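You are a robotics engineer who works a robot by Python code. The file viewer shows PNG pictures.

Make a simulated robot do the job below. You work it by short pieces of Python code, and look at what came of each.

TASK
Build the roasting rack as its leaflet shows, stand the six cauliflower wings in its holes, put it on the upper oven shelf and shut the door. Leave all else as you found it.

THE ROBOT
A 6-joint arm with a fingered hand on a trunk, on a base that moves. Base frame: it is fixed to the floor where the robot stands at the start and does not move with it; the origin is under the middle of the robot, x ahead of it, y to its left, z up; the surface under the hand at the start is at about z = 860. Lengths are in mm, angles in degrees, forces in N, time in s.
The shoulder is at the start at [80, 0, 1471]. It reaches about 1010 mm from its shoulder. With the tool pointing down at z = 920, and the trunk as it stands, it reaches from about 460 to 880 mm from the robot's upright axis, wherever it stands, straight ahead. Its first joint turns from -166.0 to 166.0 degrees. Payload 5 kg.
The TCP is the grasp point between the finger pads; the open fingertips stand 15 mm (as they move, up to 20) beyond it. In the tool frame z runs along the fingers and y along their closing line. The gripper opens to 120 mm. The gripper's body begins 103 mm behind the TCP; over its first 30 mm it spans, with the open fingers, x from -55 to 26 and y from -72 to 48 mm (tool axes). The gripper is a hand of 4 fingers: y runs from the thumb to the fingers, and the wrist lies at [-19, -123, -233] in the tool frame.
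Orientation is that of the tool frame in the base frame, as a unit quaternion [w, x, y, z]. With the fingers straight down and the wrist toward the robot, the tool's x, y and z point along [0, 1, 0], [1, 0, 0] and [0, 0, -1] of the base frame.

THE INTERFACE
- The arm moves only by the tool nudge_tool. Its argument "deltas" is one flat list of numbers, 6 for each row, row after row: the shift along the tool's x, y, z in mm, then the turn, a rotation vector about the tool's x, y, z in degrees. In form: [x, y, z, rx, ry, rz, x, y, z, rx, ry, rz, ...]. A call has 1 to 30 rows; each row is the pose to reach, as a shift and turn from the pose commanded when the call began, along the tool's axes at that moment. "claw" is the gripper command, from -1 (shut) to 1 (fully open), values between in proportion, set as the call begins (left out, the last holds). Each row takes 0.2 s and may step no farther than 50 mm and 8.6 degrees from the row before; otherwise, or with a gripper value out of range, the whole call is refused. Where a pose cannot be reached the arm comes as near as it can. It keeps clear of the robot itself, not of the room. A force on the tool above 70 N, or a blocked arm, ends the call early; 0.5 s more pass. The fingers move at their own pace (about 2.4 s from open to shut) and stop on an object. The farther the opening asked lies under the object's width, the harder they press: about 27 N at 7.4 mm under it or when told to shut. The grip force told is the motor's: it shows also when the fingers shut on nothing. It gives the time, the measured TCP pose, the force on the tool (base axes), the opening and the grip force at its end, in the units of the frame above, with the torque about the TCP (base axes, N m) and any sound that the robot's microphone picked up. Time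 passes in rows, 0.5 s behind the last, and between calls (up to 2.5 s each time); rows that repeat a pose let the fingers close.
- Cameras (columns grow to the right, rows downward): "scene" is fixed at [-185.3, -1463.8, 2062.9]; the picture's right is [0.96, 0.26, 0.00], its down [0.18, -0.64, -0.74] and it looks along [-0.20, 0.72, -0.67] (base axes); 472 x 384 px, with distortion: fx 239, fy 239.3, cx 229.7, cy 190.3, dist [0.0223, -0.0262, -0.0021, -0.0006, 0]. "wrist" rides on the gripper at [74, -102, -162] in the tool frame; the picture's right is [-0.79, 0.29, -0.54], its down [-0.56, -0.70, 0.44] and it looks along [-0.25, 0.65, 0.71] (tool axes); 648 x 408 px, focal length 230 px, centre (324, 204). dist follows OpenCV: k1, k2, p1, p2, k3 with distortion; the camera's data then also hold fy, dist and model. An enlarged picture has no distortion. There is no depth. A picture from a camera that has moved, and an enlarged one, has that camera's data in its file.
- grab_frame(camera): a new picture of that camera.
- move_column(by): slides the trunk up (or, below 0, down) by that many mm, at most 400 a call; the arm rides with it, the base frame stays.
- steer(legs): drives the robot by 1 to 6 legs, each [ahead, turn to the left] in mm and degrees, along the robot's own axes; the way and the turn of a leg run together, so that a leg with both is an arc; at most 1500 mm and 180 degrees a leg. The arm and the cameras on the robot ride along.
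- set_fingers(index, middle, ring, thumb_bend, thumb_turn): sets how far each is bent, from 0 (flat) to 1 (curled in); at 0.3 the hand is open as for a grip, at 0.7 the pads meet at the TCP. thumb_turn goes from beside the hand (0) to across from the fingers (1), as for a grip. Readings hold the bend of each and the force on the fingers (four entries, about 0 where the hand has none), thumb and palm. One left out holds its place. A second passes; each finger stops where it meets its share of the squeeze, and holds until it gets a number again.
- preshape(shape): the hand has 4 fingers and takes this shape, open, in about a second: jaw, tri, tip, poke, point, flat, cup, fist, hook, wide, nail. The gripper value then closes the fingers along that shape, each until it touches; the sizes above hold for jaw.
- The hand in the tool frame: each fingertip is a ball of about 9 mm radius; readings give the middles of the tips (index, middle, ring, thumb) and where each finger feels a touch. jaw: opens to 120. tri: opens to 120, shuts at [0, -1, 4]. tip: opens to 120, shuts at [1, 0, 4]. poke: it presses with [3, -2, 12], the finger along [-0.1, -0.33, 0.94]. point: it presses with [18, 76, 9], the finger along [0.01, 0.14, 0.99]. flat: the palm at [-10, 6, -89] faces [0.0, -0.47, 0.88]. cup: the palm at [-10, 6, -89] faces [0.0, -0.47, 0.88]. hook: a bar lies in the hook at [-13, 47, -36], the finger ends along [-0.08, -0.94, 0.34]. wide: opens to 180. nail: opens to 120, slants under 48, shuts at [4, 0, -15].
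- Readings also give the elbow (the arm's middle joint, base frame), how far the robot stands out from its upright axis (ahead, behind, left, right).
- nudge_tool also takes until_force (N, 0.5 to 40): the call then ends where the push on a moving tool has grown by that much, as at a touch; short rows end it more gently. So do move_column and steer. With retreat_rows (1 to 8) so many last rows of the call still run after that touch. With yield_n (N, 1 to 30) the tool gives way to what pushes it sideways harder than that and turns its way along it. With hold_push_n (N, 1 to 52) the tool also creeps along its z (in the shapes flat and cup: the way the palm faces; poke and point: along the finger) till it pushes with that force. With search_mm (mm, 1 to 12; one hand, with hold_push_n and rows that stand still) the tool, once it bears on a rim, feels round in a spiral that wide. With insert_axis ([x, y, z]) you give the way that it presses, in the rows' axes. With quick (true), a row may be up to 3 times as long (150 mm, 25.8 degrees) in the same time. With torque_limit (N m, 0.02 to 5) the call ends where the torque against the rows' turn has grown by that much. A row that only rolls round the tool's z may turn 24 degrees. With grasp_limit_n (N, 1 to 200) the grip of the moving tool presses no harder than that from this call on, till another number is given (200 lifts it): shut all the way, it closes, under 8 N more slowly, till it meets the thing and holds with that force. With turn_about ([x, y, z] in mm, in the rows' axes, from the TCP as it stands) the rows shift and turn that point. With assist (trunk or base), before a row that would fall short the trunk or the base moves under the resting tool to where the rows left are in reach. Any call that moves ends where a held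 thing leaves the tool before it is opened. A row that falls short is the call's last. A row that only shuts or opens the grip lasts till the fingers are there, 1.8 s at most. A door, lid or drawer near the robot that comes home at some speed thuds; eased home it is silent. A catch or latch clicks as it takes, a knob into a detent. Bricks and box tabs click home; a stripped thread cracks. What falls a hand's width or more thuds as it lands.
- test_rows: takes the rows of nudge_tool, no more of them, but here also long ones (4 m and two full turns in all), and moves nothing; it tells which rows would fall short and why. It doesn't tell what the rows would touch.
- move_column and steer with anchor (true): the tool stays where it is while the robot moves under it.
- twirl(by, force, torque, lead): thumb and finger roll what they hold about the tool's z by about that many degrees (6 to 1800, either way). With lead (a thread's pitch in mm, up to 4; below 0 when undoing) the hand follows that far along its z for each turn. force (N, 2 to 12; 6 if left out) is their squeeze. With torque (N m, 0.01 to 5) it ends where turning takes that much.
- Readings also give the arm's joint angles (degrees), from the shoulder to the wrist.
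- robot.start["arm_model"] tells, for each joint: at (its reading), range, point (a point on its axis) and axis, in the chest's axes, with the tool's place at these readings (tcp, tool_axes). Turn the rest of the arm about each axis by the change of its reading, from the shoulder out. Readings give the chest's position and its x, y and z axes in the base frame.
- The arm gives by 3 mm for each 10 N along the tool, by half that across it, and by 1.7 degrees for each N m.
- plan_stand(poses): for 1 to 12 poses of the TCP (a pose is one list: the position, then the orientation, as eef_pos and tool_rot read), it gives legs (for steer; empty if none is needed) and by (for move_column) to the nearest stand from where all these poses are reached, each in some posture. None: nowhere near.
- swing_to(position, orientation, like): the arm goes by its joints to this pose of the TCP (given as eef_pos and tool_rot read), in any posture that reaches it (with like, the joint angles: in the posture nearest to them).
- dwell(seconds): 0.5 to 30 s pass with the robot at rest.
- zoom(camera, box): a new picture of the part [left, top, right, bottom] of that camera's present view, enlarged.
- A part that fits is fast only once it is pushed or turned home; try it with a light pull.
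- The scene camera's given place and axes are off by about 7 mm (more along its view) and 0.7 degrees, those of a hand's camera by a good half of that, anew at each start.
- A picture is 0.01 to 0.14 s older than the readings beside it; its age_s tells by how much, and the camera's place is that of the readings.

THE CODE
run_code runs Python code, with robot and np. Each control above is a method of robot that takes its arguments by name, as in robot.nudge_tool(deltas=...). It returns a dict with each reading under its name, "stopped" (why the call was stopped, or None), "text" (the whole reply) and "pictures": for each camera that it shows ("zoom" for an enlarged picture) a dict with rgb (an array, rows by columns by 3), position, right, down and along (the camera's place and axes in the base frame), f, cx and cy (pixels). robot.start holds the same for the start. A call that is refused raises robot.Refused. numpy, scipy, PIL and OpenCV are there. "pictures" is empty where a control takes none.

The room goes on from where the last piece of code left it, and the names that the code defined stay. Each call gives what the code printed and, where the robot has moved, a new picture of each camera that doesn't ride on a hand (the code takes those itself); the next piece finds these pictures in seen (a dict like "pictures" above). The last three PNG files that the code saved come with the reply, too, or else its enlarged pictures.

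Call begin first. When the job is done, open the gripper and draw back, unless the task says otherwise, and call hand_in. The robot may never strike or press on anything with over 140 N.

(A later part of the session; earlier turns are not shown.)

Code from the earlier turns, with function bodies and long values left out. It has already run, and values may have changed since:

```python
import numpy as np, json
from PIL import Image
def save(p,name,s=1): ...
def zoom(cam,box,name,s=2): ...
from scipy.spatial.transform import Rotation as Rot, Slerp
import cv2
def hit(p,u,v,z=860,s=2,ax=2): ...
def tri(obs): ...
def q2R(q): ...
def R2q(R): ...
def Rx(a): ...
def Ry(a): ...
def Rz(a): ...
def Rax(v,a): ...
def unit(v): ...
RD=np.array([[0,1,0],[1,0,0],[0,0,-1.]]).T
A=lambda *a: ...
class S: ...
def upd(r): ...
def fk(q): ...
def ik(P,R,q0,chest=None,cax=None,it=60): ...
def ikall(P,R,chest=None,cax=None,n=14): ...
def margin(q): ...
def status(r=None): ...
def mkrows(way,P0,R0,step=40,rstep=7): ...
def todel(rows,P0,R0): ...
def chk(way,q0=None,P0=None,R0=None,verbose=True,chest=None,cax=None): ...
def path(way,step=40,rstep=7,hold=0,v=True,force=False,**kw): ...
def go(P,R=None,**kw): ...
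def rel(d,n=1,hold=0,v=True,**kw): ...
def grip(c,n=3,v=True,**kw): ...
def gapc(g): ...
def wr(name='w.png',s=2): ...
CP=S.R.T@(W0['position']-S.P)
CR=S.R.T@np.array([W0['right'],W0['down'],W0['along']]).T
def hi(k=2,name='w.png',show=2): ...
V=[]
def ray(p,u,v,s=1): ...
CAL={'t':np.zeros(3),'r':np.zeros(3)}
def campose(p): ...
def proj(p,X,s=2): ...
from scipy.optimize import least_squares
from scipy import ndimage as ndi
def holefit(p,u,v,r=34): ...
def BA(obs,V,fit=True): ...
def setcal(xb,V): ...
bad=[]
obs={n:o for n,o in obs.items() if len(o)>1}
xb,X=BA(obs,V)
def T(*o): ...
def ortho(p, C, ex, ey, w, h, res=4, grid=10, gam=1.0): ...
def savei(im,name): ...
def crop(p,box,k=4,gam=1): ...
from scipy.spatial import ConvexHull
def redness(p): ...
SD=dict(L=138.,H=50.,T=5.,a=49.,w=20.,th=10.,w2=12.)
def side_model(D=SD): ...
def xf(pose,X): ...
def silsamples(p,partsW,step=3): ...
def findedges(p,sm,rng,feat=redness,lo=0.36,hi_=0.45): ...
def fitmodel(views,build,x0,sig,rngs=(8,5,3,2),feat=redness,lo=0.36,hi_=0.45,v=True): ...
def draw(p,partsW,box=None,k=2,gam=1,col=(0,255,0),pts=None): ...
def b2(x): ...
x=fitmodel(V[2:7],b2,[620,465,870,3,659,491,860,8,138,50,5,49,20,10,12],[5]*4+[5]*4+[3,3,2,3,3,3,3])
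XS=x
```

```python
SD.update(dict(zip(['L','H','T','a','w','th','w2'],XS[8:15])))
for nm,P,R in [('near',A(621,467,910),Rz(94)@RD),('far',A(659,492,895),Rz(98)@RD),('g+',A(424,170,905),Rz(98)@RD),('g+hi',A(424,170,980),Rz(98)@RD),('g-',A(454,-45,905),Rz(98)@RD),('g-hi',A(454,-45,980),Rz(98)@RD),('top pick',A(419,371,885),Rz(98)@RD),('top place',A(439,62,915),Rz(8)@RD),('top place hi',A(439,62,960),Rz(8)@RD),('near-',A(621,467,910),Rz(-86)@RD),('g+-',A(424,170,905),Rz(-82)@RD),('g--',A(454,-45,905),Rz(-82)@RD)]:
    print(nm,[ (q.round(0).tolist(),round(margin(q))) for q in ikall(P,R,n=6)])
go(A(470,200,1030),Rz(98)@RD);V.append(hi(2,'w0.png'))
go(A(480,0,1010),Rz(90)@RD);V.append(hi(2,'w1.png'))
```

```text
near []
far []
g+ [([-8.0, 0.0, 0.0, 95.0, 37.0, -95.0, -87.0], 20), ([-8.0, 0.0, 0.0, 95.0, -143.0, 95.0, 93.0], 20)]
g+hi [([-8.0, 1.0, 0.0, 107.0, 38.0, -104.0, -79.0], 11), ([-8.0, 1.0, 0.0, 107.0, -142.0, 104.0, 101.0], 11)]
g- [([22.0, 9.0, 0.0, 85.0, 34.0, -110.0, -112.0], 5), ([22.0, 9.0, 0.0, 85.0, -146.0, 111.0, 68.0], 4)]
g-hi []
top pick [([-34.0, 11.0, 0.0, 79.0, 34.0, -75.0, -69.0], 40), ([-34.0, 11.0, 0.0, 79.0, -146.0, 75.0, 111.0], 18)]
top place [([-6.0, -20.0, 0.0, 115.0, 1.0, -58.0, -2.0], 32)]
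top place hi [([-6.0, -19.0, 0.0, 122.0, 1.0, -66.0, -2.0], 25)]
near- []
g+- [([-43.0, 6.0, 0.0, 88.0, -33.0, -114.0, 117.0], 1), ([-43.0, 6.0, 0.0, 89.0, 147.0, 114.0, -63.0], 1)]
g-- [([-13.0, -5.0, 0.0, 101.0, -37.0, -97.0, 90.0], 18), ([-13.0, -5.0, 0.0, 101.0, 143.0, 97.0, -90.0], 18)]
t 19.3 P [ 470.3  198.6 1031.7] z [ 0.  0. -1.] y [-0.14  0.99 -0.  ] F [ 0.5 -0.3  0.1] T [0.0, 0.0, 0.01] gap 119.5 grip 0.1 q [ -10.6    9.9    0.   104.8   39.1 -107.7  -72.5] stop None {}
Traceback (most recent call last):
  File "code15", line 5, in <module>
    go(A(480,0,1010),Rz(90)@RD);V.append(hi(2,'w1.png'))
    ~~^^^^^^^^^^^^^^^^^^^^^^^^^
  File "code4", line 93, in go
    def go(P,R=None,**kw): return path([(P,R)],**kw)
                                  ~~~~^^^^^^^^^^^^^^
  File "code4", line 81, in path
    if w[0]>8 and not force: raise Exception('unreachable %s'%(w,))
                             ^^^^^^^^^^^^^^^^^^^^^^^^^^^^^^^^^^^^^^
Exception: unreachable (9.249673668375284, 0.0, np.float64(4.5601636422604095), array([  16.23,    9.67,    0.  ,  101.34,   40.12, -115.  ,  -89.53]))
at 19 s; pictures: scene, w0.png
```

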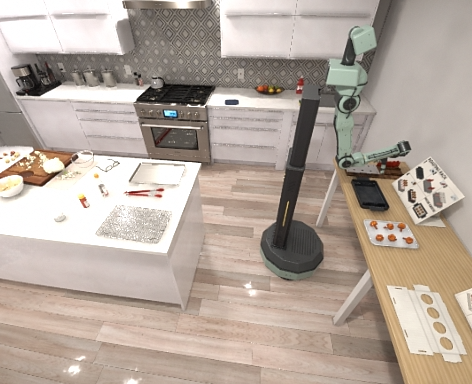

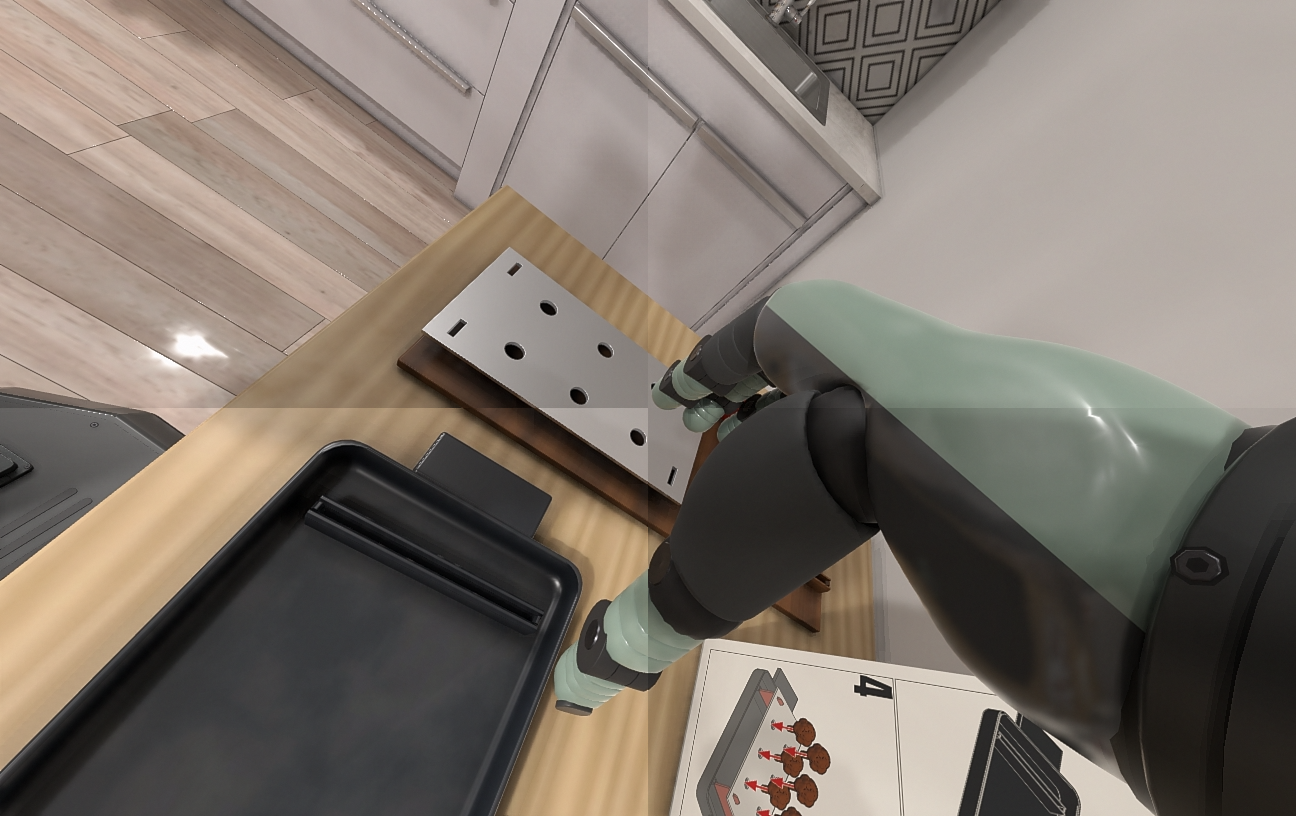

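```python
def best(P,R,dz=0,chest=None,cax=None,q0s=None):
    ch=(S.chest if chest is None else chest)+A(0,0,dz);bm=None
    for q0 in (q0s or [S.q,A(0,20,0,90,0,-80,0),A(0,20,0,80,30,-80,-90),A(0,20,0,80,-30,-80,90)]):
        q,e=ik(P,R,q0,ch,cax,it=40)
        if e<1: return q
    return None
def mg(P,R,dz=0,**k):
    q=best(P,R,dz,**k); return -1 if q is None else round(margin(q))
for tilt in (0,15,30):
  for dz in (0,-80,-160):
    out=[]
    for P,yaw in [(A(621,467,910),94),(A(621,467,990),94),(A(659,492,895),98),(A(659,492,980),98),(A(424,170,905),98),(A(424,170,980),98),(A(454,-45,905),98),(A(454,-45,980),98)]:
        R=Rz(yaw)@RD@Ry(tilt)
        out.append(mg(P,R,dz))
    print(tilt,dz,out,R[:,2])
```

```text
0 0 [-1, 26, -1, -1, 21, 11, 5, -1] [ 0.  0. -1.]
0 -80 [26, 36, -1, -1, 10, 0, -1, -1] [ 0.  0. -1.]
0 -160 [36, 26, -1, 27, -1, -1, -1, -1] [ 0.  0. -1.]
15 0 [-1, -1, -1, -1, 12, 2, -1, -1] [-0.26 -0.04 -0.97]
15 -80 [-1, -1, -1, -1, 2, -1, -1, -1] [-0.26 -0.04 -0.97]
15 -160 [-1, 27, -1, -1, -1, -1, -1, -1] [-0.26 -0.04 -0.97]
30 0 [-1, -1, -1, -1, 7, -1, -1, -1] [-0.5  -0.07 -0.87]
30 -80 [-1, -1, -1, -1, -1, -1, -1, -1] [-0.5  -0.07 -0.87]
30 -160 [-1, -1, -1, -1, -1, -1, -1, -1] [-0.5  -0.07 -0.87]
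at 19 s; pictures: none, as the robot has not moved
```

```python
for tilt in (-10,-20,-30):
  for dz in (0,-80,-160):
    out=[]
    for P,yaw in [(A(621,467,910),94),(A(621,467,990),94),(A(659,492,895),98),(A(659,492,980),98),(A(424,170,905),98),(A(424,170,980),98),(A(454,-45,905),98),(A(454,-45,980),98)]:
        R=Rz(yaw)@RD@Ry(tilt)
        out.append(mg(P,R,dz))
    print(tilt,dz,out,R[:,2])
go(A(490,-20,990),Rz(90)@RD@Ry(-15));V.append(hi(2,'w1.png'))
```

```text
-10 0 [-1, 47, -1, -1, 28, 18, 9, -1] [ 0.17  0.02 -0.98]
-10 -80 [47, 38, -1, 37, 18, 7, -1, -1] [ 0.17  0.02 -0.98]
-10 -160 [38, 28, 35, 35, 7, -1, -1, -1] [ 0.17  0.02 -0.98]
-20 0 [39, 55, -1, 34, 37, 27, 14, 5] [ 0.34  0.05 -0.94]
-20 -80 [55, 43, 33, 49, 27, 16, 4, -1] [ 0.34  0.05 -0.94]
-20 -160 [43, 33, 50, 38, 15, 4, -1, -1] [ 0.34  0.05 -0.94]
-30 0 [48, 61, -1, 48, 40, 28, 19, 11] [ 0.5   0.07 -0.87]
-30 -80 [61, 50, 46, 55, 27, 16, 10, 2] [ 0.5   0.07 -0.87]
-30 -160 [50, 39, 55, 44, 16, 7, 1, -1] [ 0.5   0.07 -0.87]
t 21.0 P [489.4 -17.7 990.1] z [ 0.26 -0.   -0.97] y [-0.  1. -0.] F [ 1.   0.6 -0.3] T [0.01, 0.03, 0.01] gap 119.5 grip 0.1 q [  20.9    3.1    0.   105.6   41.2 -105.8 -103.4] stop None {}
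at 21 s; pictures: scene, w1.png
```

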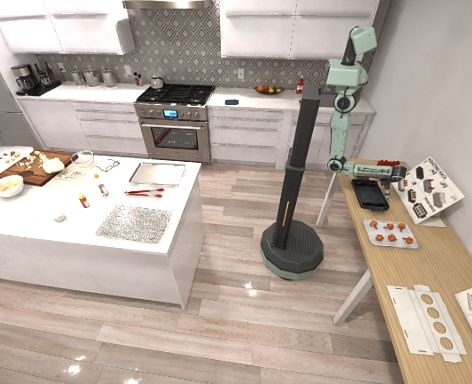

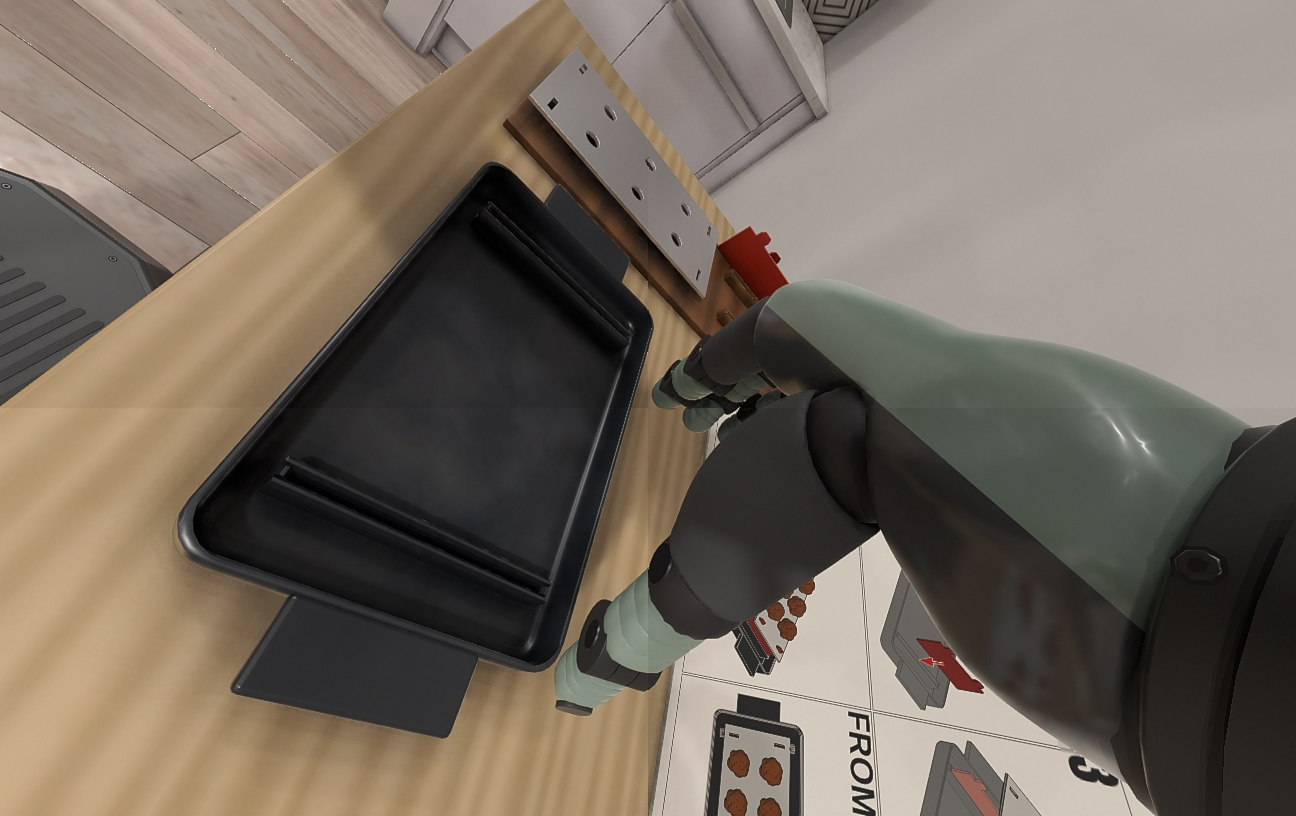

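```python
def zw(box,name=None,gam=1,s=1):
    p=dict(robot.zoom(camera='wrist',box=[int(b) for b in box])['pictures']['zoom']);p['P']=S.P.copy();p['R']=S.R.copy()
    if name: savei(crop(p,(0,0,648,408),s,gam),name)
    return p
def zat(X,half=54,name=None,gam=1,s=1):
    p=wr(None);u,v=proj(p,X,1)[0];hh=half*408/648
    u=np.clip(u,half,648-half);v=np.clip(v,hh,408-hh)
    return zw([u-half,v-hh,u+half,v+hh],name,gam,s)
g1=zw([110,210,200,266],'c1.png',0.5,2);g2=zw([225,265,315,321],'c2.png',0.5,2)
```

```text
at 21 s; pictures: c1.png, c2.png
```

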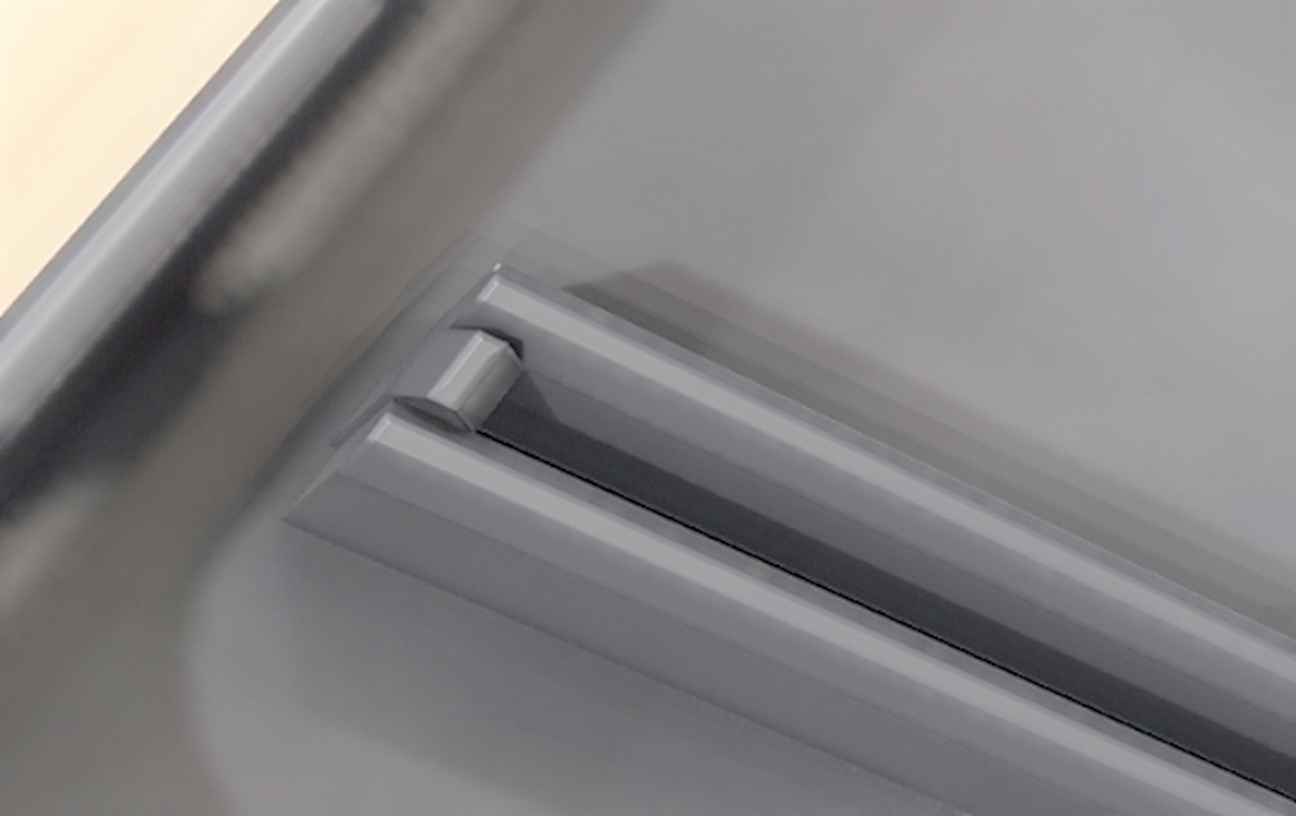

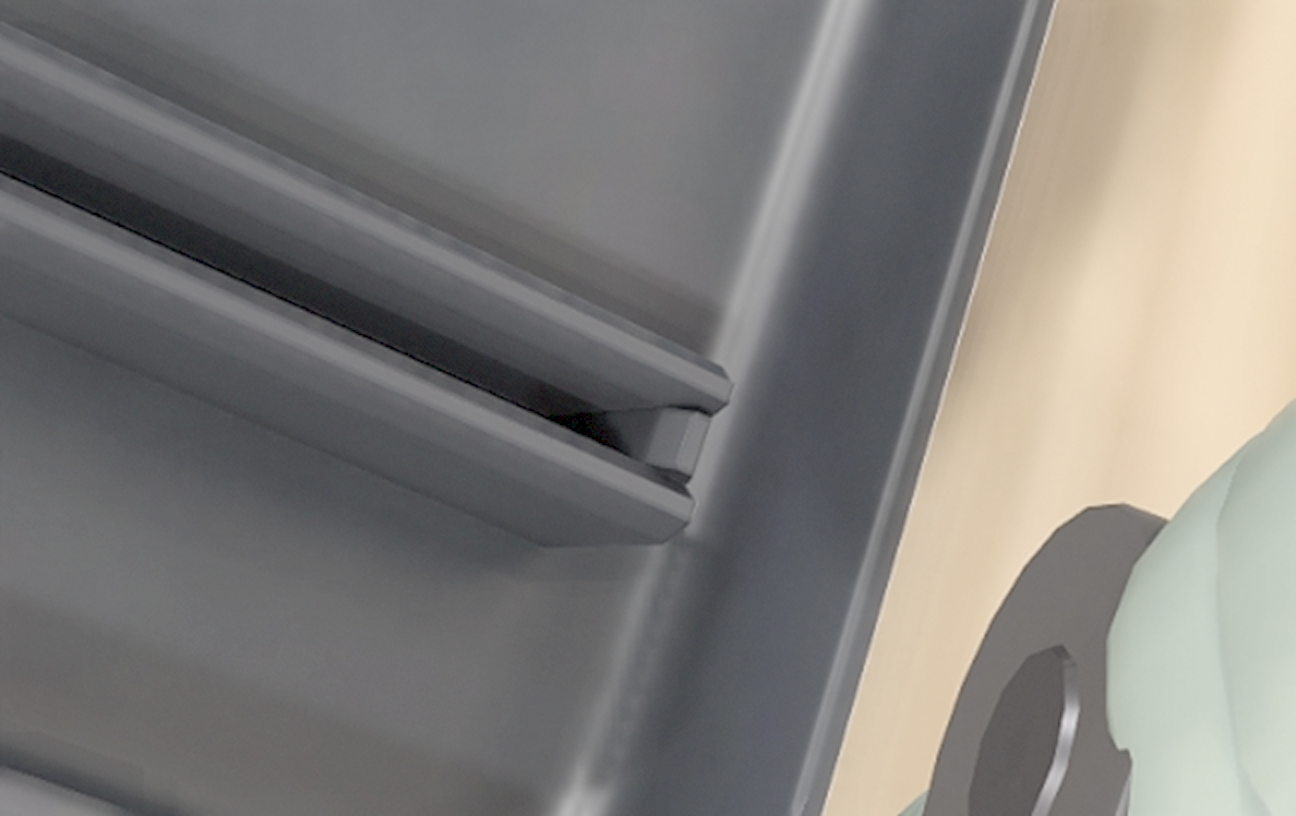

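```python
G0=[A(382,-56,880),A(527,-35,880),A(351,159,880),A(496,180,880)]
def stops(name,idx,half=30):
    ps=[];ims=[]
    for i in idx:
        p=zat(G0[i],half);ps.append(p);ims.append(crop(p,(0,0,648,408),1,0.5))
    while len(ims)%2: ims.append(ims[-1]*0)
    savei(np.vstack([np.hstack(ims[k:k+2]) for k in range(0,len(ims),2)]),name);return ps
go(A(490,205,990),Rz(90)@RD@Ry(-15));GA=stops('c1.png',[2,3])
go(A(510,-50,1010),Rz(8)@Ry(15)@RD);GB=stops('c2.png',[0,1,2,3])
go(A(520,130,1010),Rz(8)@Ry(15)@RD);GC=stops('c3.png',[2,3])
```

```text
t 22.7 P [487.9 203.5 988.9] z [ 0.26 -0.   -0.97] y [-0.  1. -0.] F [ 0.   1.2 -0.2] T [-0.02, -0.04, -0.03] gap 120.0 grip 0.2 q [-12.5   0.6   0.  108.7  32.8 -86.9 -77.8] stop None {}
t 25.7 P [ 511.4  -50.8 1009.6] z [-0.26 -0.02 -0.97] y [ 0.96  0.13 -0.26] F [0.6 0.4 0.2] T [0.02, 0.01, -0.01] gap 120.0 grip 0.1 q [ 12.    3.6   0.  113.2   7.9 -95.9 -17.3] stop None {}
t 27.2 P [ 520.1  131.8 1009. ] z [-0.25 -0.04 -0.97] y [ 0.96  0.14 -0.26] F [ 0.5  0.4 -0.3] T [0.02, -0.03, -0.01] gap 120.0 grip 0.0 q [-15.3   5.3   0.  110.9  -3.1 -94.4   6.3] stop None {}
at 27 s; pictures: scene, c1.png, c2.png, c3.png
```

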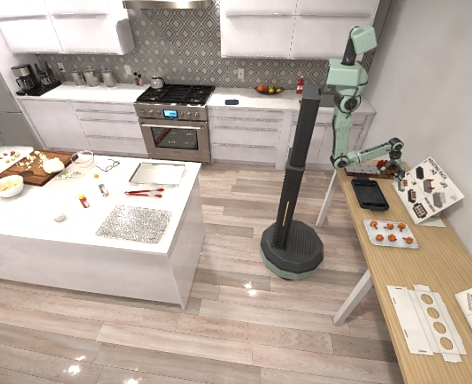

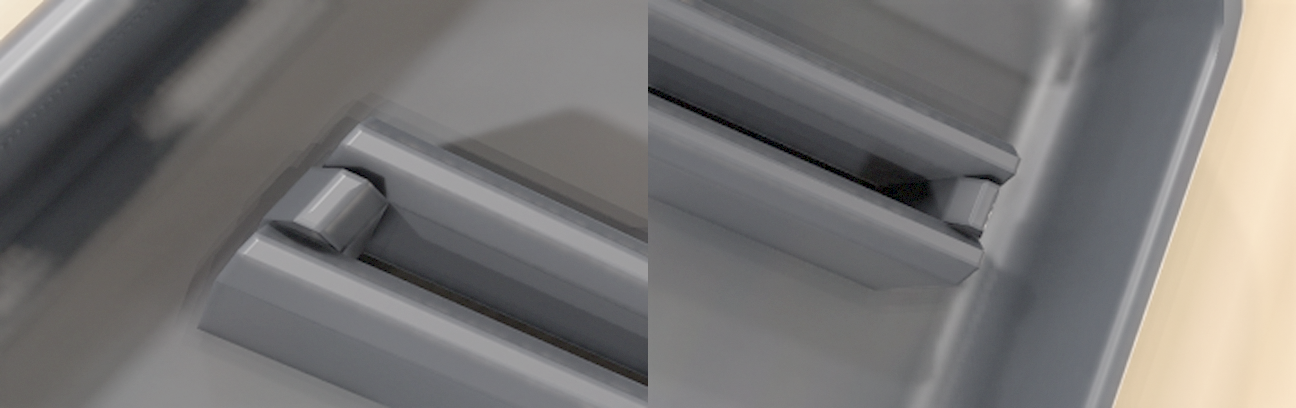

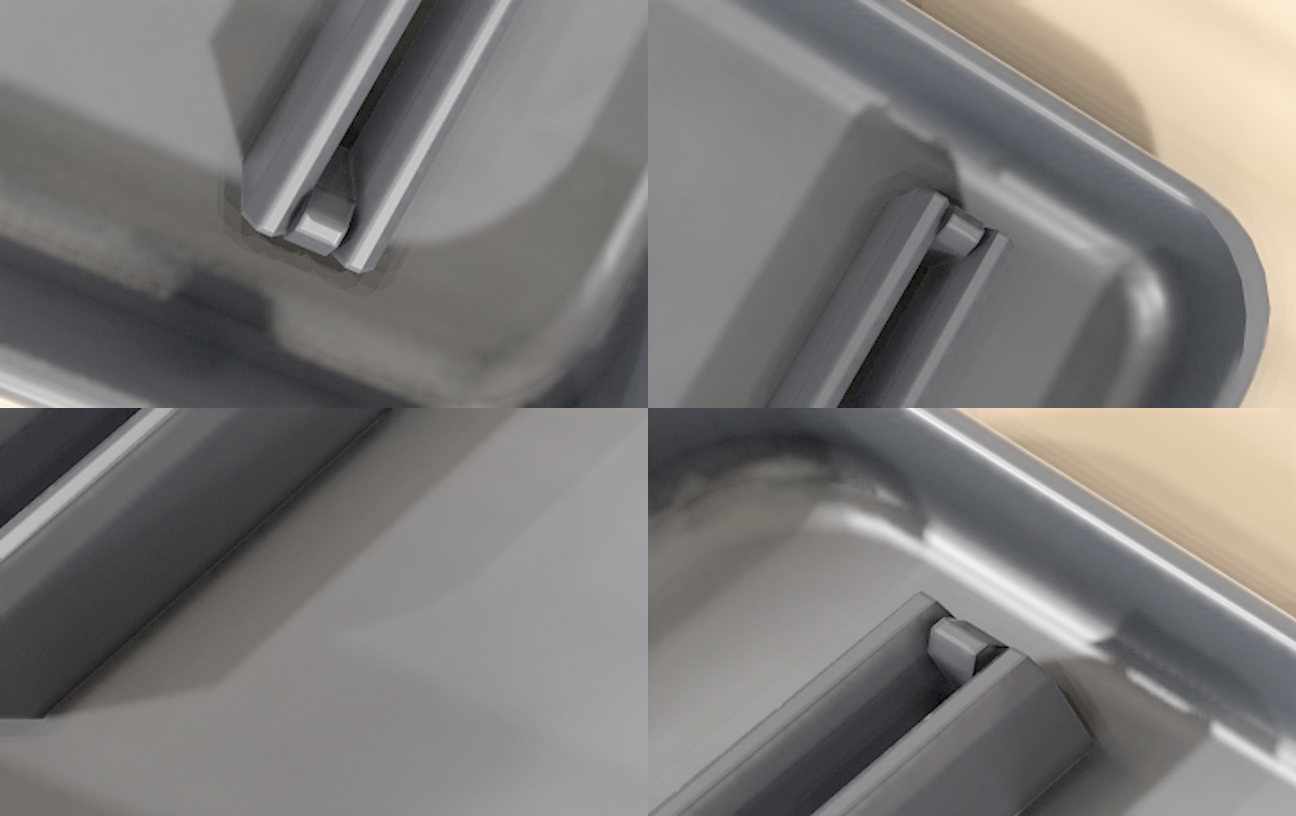

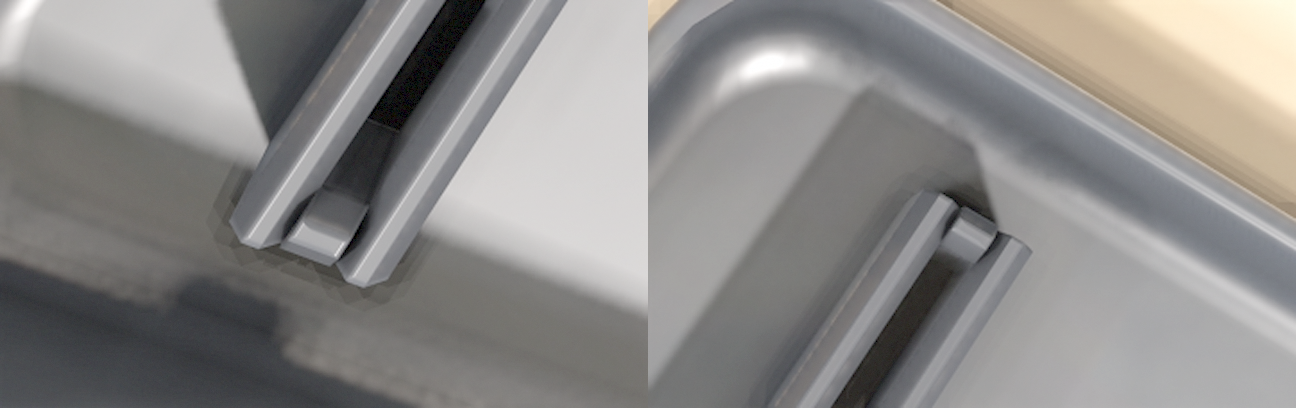

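```python
G=[tri([(g1,460,379,2),(GB[0],318,233,1)]),
tri([(g2,692,446,2),(GB[1],966-648,222,1)]),
tri([(GA[0],328,203,1),(GC[0],318,241,1)]),
tri([(GA[1],985-648,207,1),(GB[3],958-648,637-408,1),(GC[1],974-648,226,1)])]
for g in G: print(g)
G=np.array([g[0] for g in G])
for a,b in((0,1),(2,3),(0,2),(1,3)):
    d=G[b]-G[a];print(np.linalg.norm(d),np.degrees(np.arctan2(d[1],d[0])),(G[a]+G[b])/2)
# groove wall bottom corners -> pan floor
print(tri([(GA[1],877-648,288,1),(GB[3],1095-648,742-408,1)]))
print(tri([(GA[0],200,327,1),(GB[2],47,716-408,1)]))
# wall tops
print(hit(GA[0],356,138,G[2][2],1),hit(GA[0],253,246,G[2][2],1))
savei(ortho(V[3],A(419,371,885.7),Rz(7.63)[:,0],Rz(7.63)[:,1],280,160,4.5,10),'c1.png')
```

```text
(array([381.05, -55.1 , 883.15]), [0.6, 0.6])
(array([525.32, -33.88, 882.5 ]), [0.5, 0.5])
(array([350.24, 158.75, 883.44]), [0.1, 0.1])
(array([494.21, 179.75, 881.65]), [0.8, 1.2, 0.4])
145.82354594732365 8.368364948162379 [453.19 -44.49 882.82]
145.50817412161476 8.2965571578249 [422.22 169.25 882.55]
216.0648449843874 98.20040301631184 [365.64  51.83 883.3 ]
215.88325153042936 98.28653704141891 [509.77  72.93 882.08]
(array([496.95, 172.76, 862.61]), [0.9, 0.9])
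(array([348.55, 151.85, 859.81]), [0.7, 0.7])
[348.17 163.27 883.44] [349.51 153.89 883.44]
at 27 s; pictures: c1.png
```

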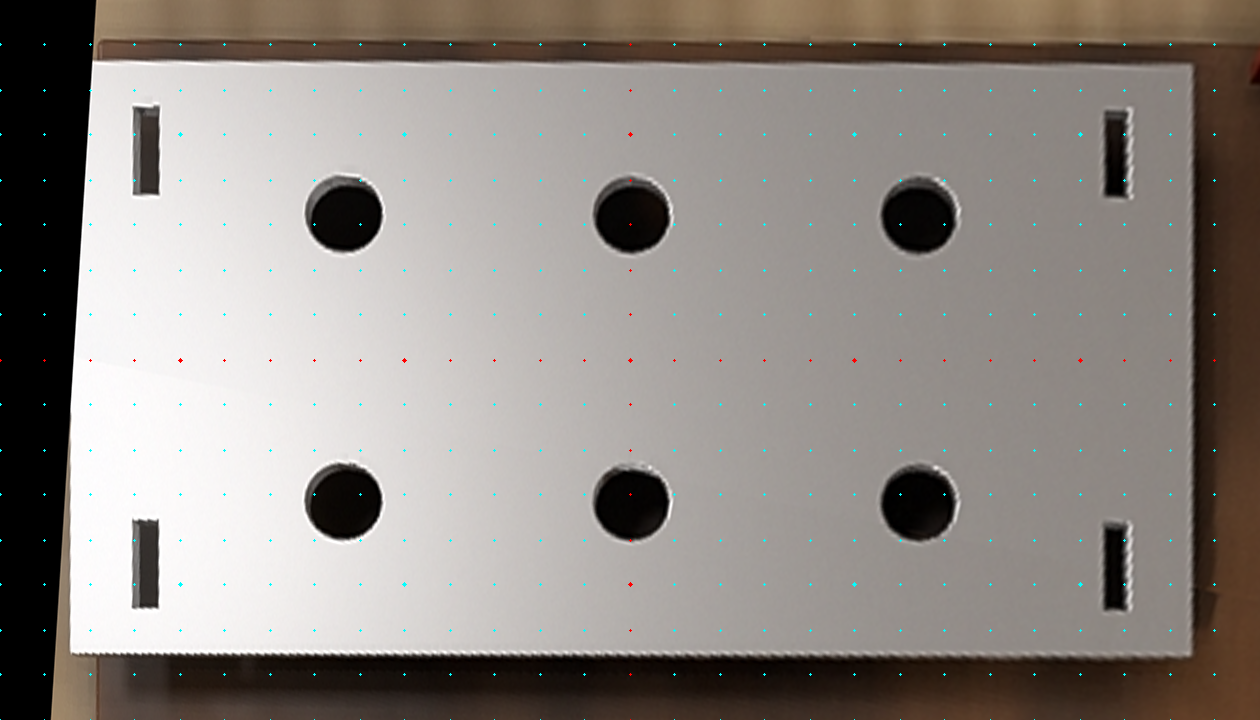

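```python
go(A(500,330,1020),Rz(94)@RD@Ry(-20))
upd(robot.preshape(shape='tri'));print(S.r['fingertips'],S.r['bend'],S.r['finger_gap'])
for g in (40,24,14,4):
    grip(gapc(g),n=1,v=False);print(g,S.r['finger_gap'],S.r['fingertips'],S.r['bend'])
    if g==24: p=hi(2,'w0.png')
z=zoom('scene',[355,125,415,175],'z1.png',2)
```

```text
t 30.5 P [ 498.8  330.3 1020. ] z [ 0.34  0.03 -0.94] y [-0.08  1.    0.  ] F [ 0.8  0.2 -0.2] T [0.04, -0.01, 0.0] gap 120.0 grip 0.1 q [-28.9   7.3   0.  105.   26.2 -79.9 -69.2] stop None {}
[[11.9, 67.8, 3.4], [-10.8, 68.1, 5.4], [-32.7, -9.1, -63.2], [0.2, -69.5, 1.8]] [0.31, 0.3, 0.94, 0.3, 0.97] 118.6
40 40.2 [[10.7, 28.1, 3.7], [-11.0, 28.4, 4.7], [-32.1, -7.9, -66.0], [-0.1, -29.5, 2.8]] [0.58, 0.57, 0.95, 0.56, 1.0]
24 22.2 [[11.1, 21.5, 5.0], [-11.4, 20.9, 4.4], [-33.1, -8.5, -64.1], [0.1, -22.1, 3.9]] [0.62, 0.62, 0.95, 0.63, 1.0]
14 13.1 [[11.4, 16.8, 5.1], [-10.6, 16.1, 4.0], [-33.1, -8.5, -64.1], [0.4, -17.1, 4.4]] [0.65, 0.65, 0.95, 0.66, 1.0]
4 4.4 [[10.9, 9.0, 3.2], [-11.0, 8.3, 3.1], [-33.1, -7.5, -67.0], [-0.7, -6.0, 2.0]] [0.7, 0.7, 0.96, 0.72, 1.0]
at 37 s; pictures: scene, w0.png, z1.png
```

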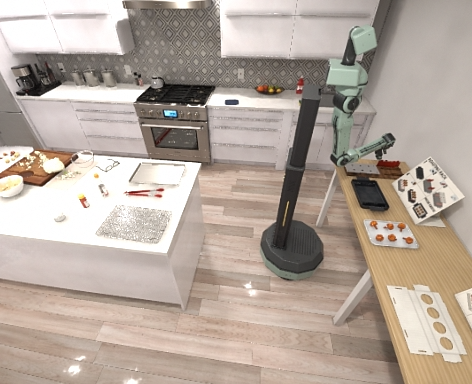

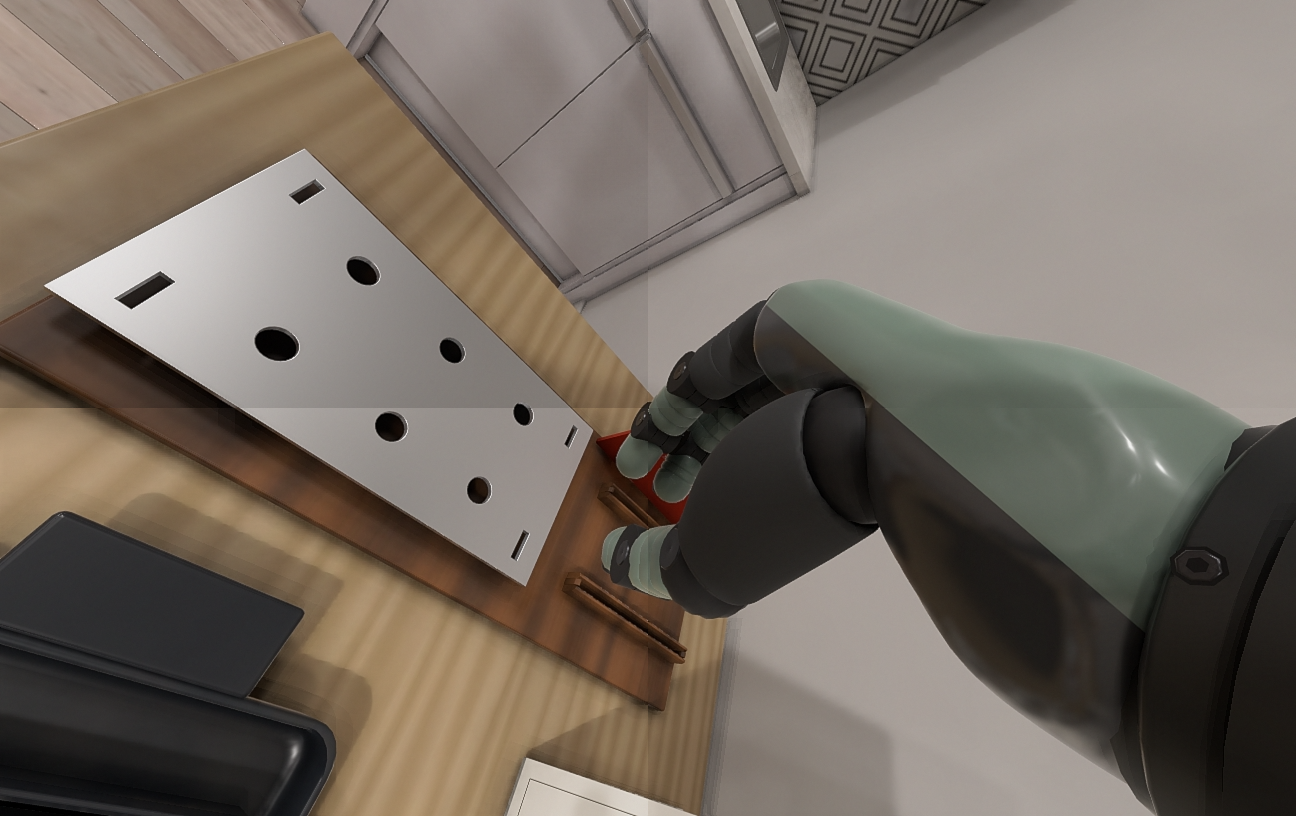

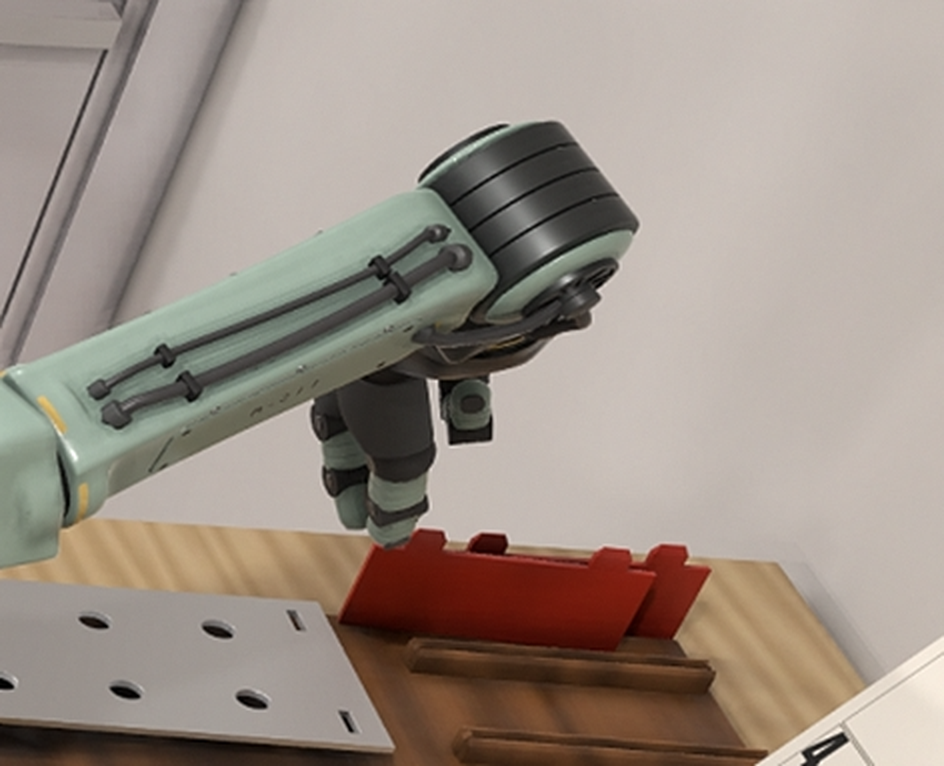

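```python
def tips(): return S.P+np.array(S.r['fingertips'])@S.R.T
def drawtips(im,p,box,k,T=None):
    o,M=campose(p)
    for t in (tips() if T is None else T):
        q=(proj(p,t,1)[0]-box[:2]+0.5)*k-0.5;r=9*p['f']/(M[:,2]@(t-o))*k
        cv2.circle(im,(int(q[0]),int(q[1])),int(r),(255,255,0),1,cv2.LINE_AA)
    return im
grip(gapc(16),n=1,v=False)
Rn=Rz(XS[3])@Rz(90)@RD@Ry(-28)
Cn=XS[:3]+Rz(XS[3])@A(-53.5,0,39)
Pn=Cn-Rn@A(0,0,4)
print(Pn,chk([(Pn+A(0,0,40),Rn),(Pn,Rn)]))
go(Pn+A(0,0,42),Rn,hold=1)
p=zw([216,170,432,306])
x=fitmodel([p],b2,XS,[2,2,1,.3]*2+[0.01]*7);print(x-XS)
savei(drawtips(draw(p,b2(XS)),p,(0,0),2),'c1.png')
```

```text
chk err 0.0 margin 40 jump 8 [-39.84  21.51   0.    64.66  22.12 -45.41 -73.45]
[565.82 462.87 911.68] (0.023633071387411775, 40.4649833478494, np.float64(7.959811908115114), array([-39.84,  21.51,   0.  ,  64.66,  22.12, -45.41, -73.45]))
t 39.3 P [565.8 462.3 953.4] z [ 0.47  0.04 -0.88] y [-0.07  1.    0.  ] F [-0.9 -0.4  0.4] T [-0.01, 0.04, -0.01] gap 14.8 grip 0.0 q [-39.6  20.7   0.   73.1  20.1 -52.5 -70. ] stop None {}
n 94 med 0.13
[ 1.48  4.16 -0.64 -0.04 -1.42  2.15  0.   -0.04  0.   -0.   -0.   -0.   -0.   -0.    0.  ]
at 39 s; pictures: scene, c1.png
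```

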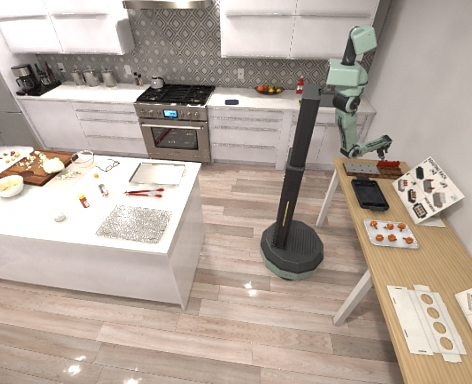

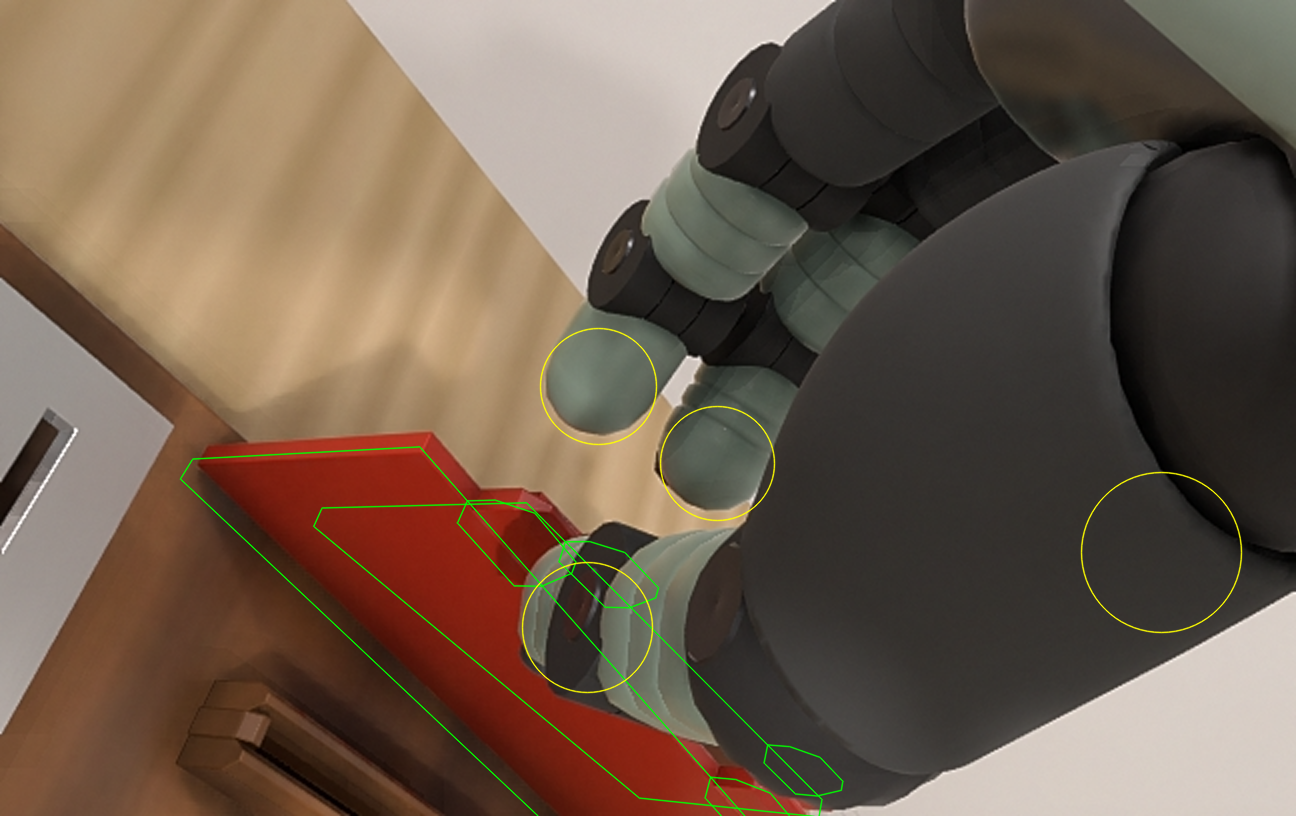

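```python
V.append(hi(2,None))
for i in (8,9,10):
    p=V[i]
    print(i,p['P'],p['position']-(p['P']+p['R']@CP))
    for n in ['h1','h2','h3','h4','h5','h6']:
        u,v=proj(p,X[n],1)[0]
        if 30<u<1260 and 30<v<790:
            d=np.linalg.norm(X[n]-p['position']);c=holefit(p,u,v,8.5*460/d*1.25+8);print(n,A(u,v),A(*c)-A(u,v))
savei(draw(V[10],b2(XS),(0,200,800,816),1.5,pts=np.array([X[n] for n in X if n[0] in 'ph'])),'c1.png')
```

```text
8 [ 470.3  198.6 1031.7] [-0.29  1.74 -3.47]
h1 [549.23 306.53] [-1.5   1.03]
h2 [606.21 348.88] [-1.03  0.83]
h3 [658.85 388.47] [4.75 3.92]
h4 [515.04 349.65] [-1.28  0.8 ]
h5 [579.54 394.97] [-0.63  2.56]
h6 [638.77 436.83] [-0.08 -0.68]
9 [489.4 -17.7 990.1] [ 1.14  1.09 -0.95]
h1 [610.87 111.92] [-0.86  0.75]
h2 [651.01 163.13] [ 2.79 -2.25]
h3 [686.08 208.52] [-1.37  0.52]
h4 [593.28 138.3 ] [-0.52  1.01]
h5 [637.84 192.02] [-0.58  1.  ]
h6 [676.55 238.94] [-0.37  0.65]
10 [565.8 462.3 953.4] [ 0.25  2.99 -0.39]
h2 [ 85.85 319.04] [-0.83 -3.2 ]
h3 [311.96 467.19] [ 7.38 -2.68]
h6 [128.76 679.07] [-0.72  0.84]
at 39 s; pictures: c1.png
```

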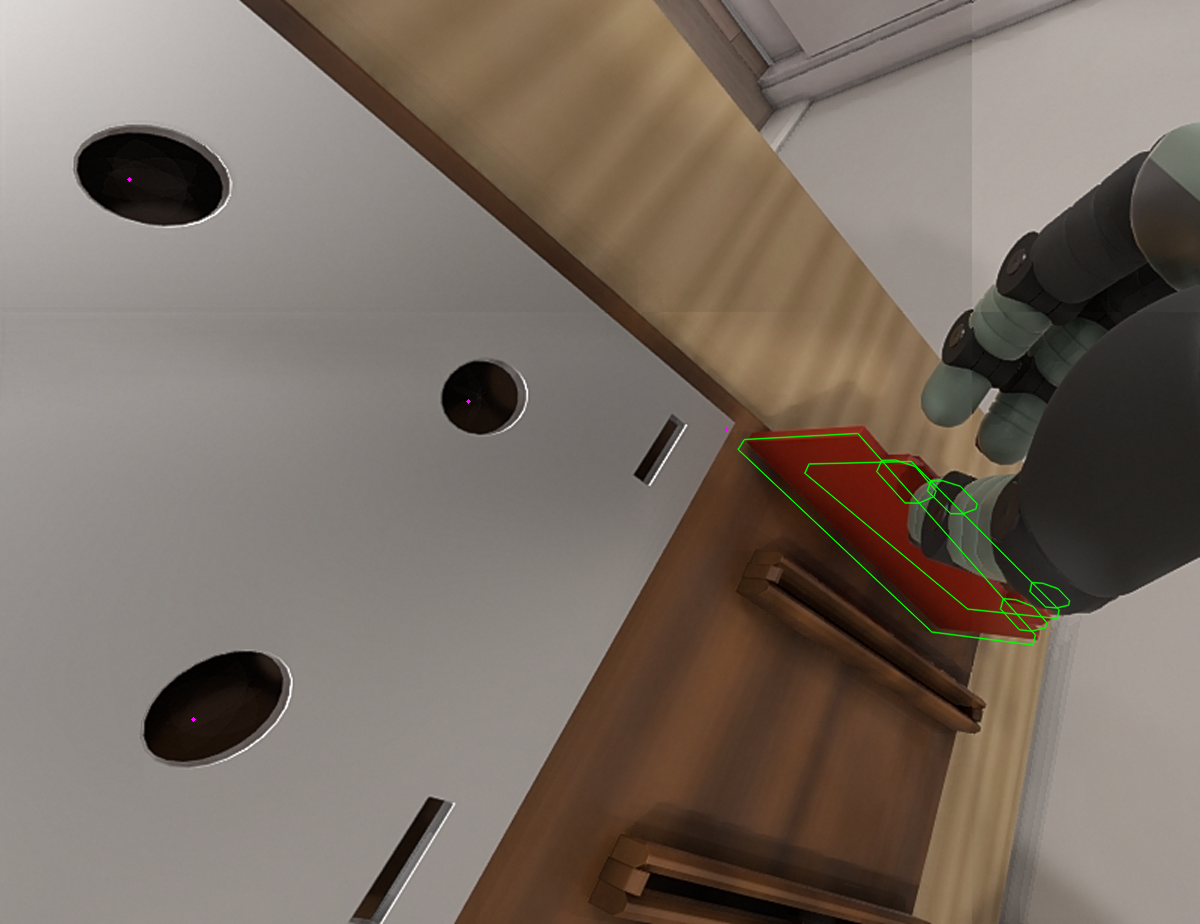

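```python
for i,p in enumerate(V):
    M=np.array([p['right'],p['down'],p['along']]).T
    Rp=M@CR.T
    print(i,p['position']-(p['P']+p['R']@CP),p['position']-(p['P']+Rp@CP),np.degrees(Rot.from_matrix(Rp@p['R'].T).as_rotvec()),p['age_s'])
for k in range(4):
    r=upd(robot.dwell(seconds=0.5));p=wr(None);print(r['eef_pos'],r['tool_rot'],r['joint angles'],r['chest position'],p['position'],p['along']*100, S.chest+S.cax@fk(S.q)[0])
print(S.r['text'])
```

```text
0 [ 1.65 -0.43  0.6 ] [ 2.06 -0.28  0.82] [ 0.07 -0.16 -0.02] 0.038
1 [ 1.97  1.37 -1.2 ] [ 2.34  1.4  -1.07] [ 0.03 -0.13 -0.04] 0.025
2 [-0.36  2.1  -2.07] [-0.09  2.37 -1.92] [ 0.18 -0.08 -0.14] 0.045
3 [ 1.31  0.94 -0.94] [ 1.42  1.26 -0.86] [ 0.18 -0.03 -0.12] 0.031
4 [ 0.27  0.47 -0.94] [ 0.37  0.23 -0.81] [-0.03 -0.07 -0.09] 0.035
5 [ 1.61  0.86 -1.77] [ 1.75  0.72 -1.69] [-0.01 -0.09 -0.12] 0.015
6 [ 2.26  0.33 -2.64] [ 2.15 -0.02 -2.42] [-0.1  -0.01 -0.07] 0.019
7 [ 0.99  0.21 -0.92] [ 0.76  0.62 -0.85] [0.11 0.06 0.05] 0.017
8 [-0.29  1.74 -3.47] [-0.02  2.06 -3.15] [ 0.16 -0.   -0.13] 0.037
9 [ 1.14  1.09 -0.95] [ 0.69  1.24 -1.18] [-0.01  0.11  0.1 ] 0.024
10 [ 0.25  2.99 -0.39] [ 0.42  3.06 -0.12] [ 0.18  0.04 -0.11] 0.029
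[565.8, 462.2, 953.5] [0.241, -0.033, 0.97, 0.01] [-39.6, 20.7, 0.0, 73.1, 20.1, -52.5, -70.0] [1.7, -0.2, 1552.3] [ 431.8  352.5 1061.6] [ 51.2   69.15 -50.97] [566.99 462.01 954.81]
[565.8, 462.2, 953.5] [0.241, -0.033, 0.97, 0.01] [-39.6, 20.7, 0.0, 73.1, 20.1, -52.5, -70.0] [1.7, -0.3, 1552.3] [ 431.8  352.5 1061.6] [ 51.2   69.14 -50.97] [566.99 461.91 954.81]
[565.8, 462.2, 953.5] [0.241, -0.033, 0.97, 0.01] [-39.6, 20.7, 0.0, 73.0, 20.1, -52.5, -70.0] [1.7, -0.2, 1552.3] [ 431.8  352.6 1061.6] [ 51.2   69.14 -50.98] [566.68 461.69 953.91]
[565.8, 462.2, 953.5] [0.241, -0.033, 0.97, 0.01] [-39.6, 20.7, 0.0, 73.0, 20.1, -52.5, -70.0] [1.8, -0.1, 1552.3] [ 431.8  352.6 1061.6] [ 51.2   69.14 -50.98] [566.78 461.79 953.91]
t: 41.4
eef_pos: [565.8, 462.2, 953.5]
tool_rot: [0.241, -0.033, 0.97, 0.01]
ft_force: [-0.6, 1.1, -0.3]
mean force: [-0.31, 0.0, -0.02]
wrist_torque: [0.0, 0.0, 0.01]
finger_gap: 14.8
grip_force: 0.1
shape: tri
bend: [0.65, 0.65, 0.95, 0.65, 1.0]
finger forces: [0.0, 0.0, 0.0, 0.1, 0.0, 0.0]
fingertips: [[10.9, 17.3, 5.2], [-11.8, 16.9, 4.1], [-32.7, -8.3, -65.2], [-0.2, -17.9, 4.0]]
joint angles: [-39.6, 20.7, 0.0, 73.0, 20.1, -52.5, -70.0]
elbow: [218.7, 115.7, 1182.4]
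trunk travel left (down, up): [-830.0, 10.0]
robot x, y, heading: [2.3, 4.6, 0.0]
stands out: [594.0, 296.0, 528.0, 338.0]
chest position: [1.8, -0.1, 1552.3]
chest axes: [[1.0, 0.0, 0.0], [0.0, 1.0, -0.0001], [0.0, 0.0001, 1.0]]
at 41 s; pictures: scene
```

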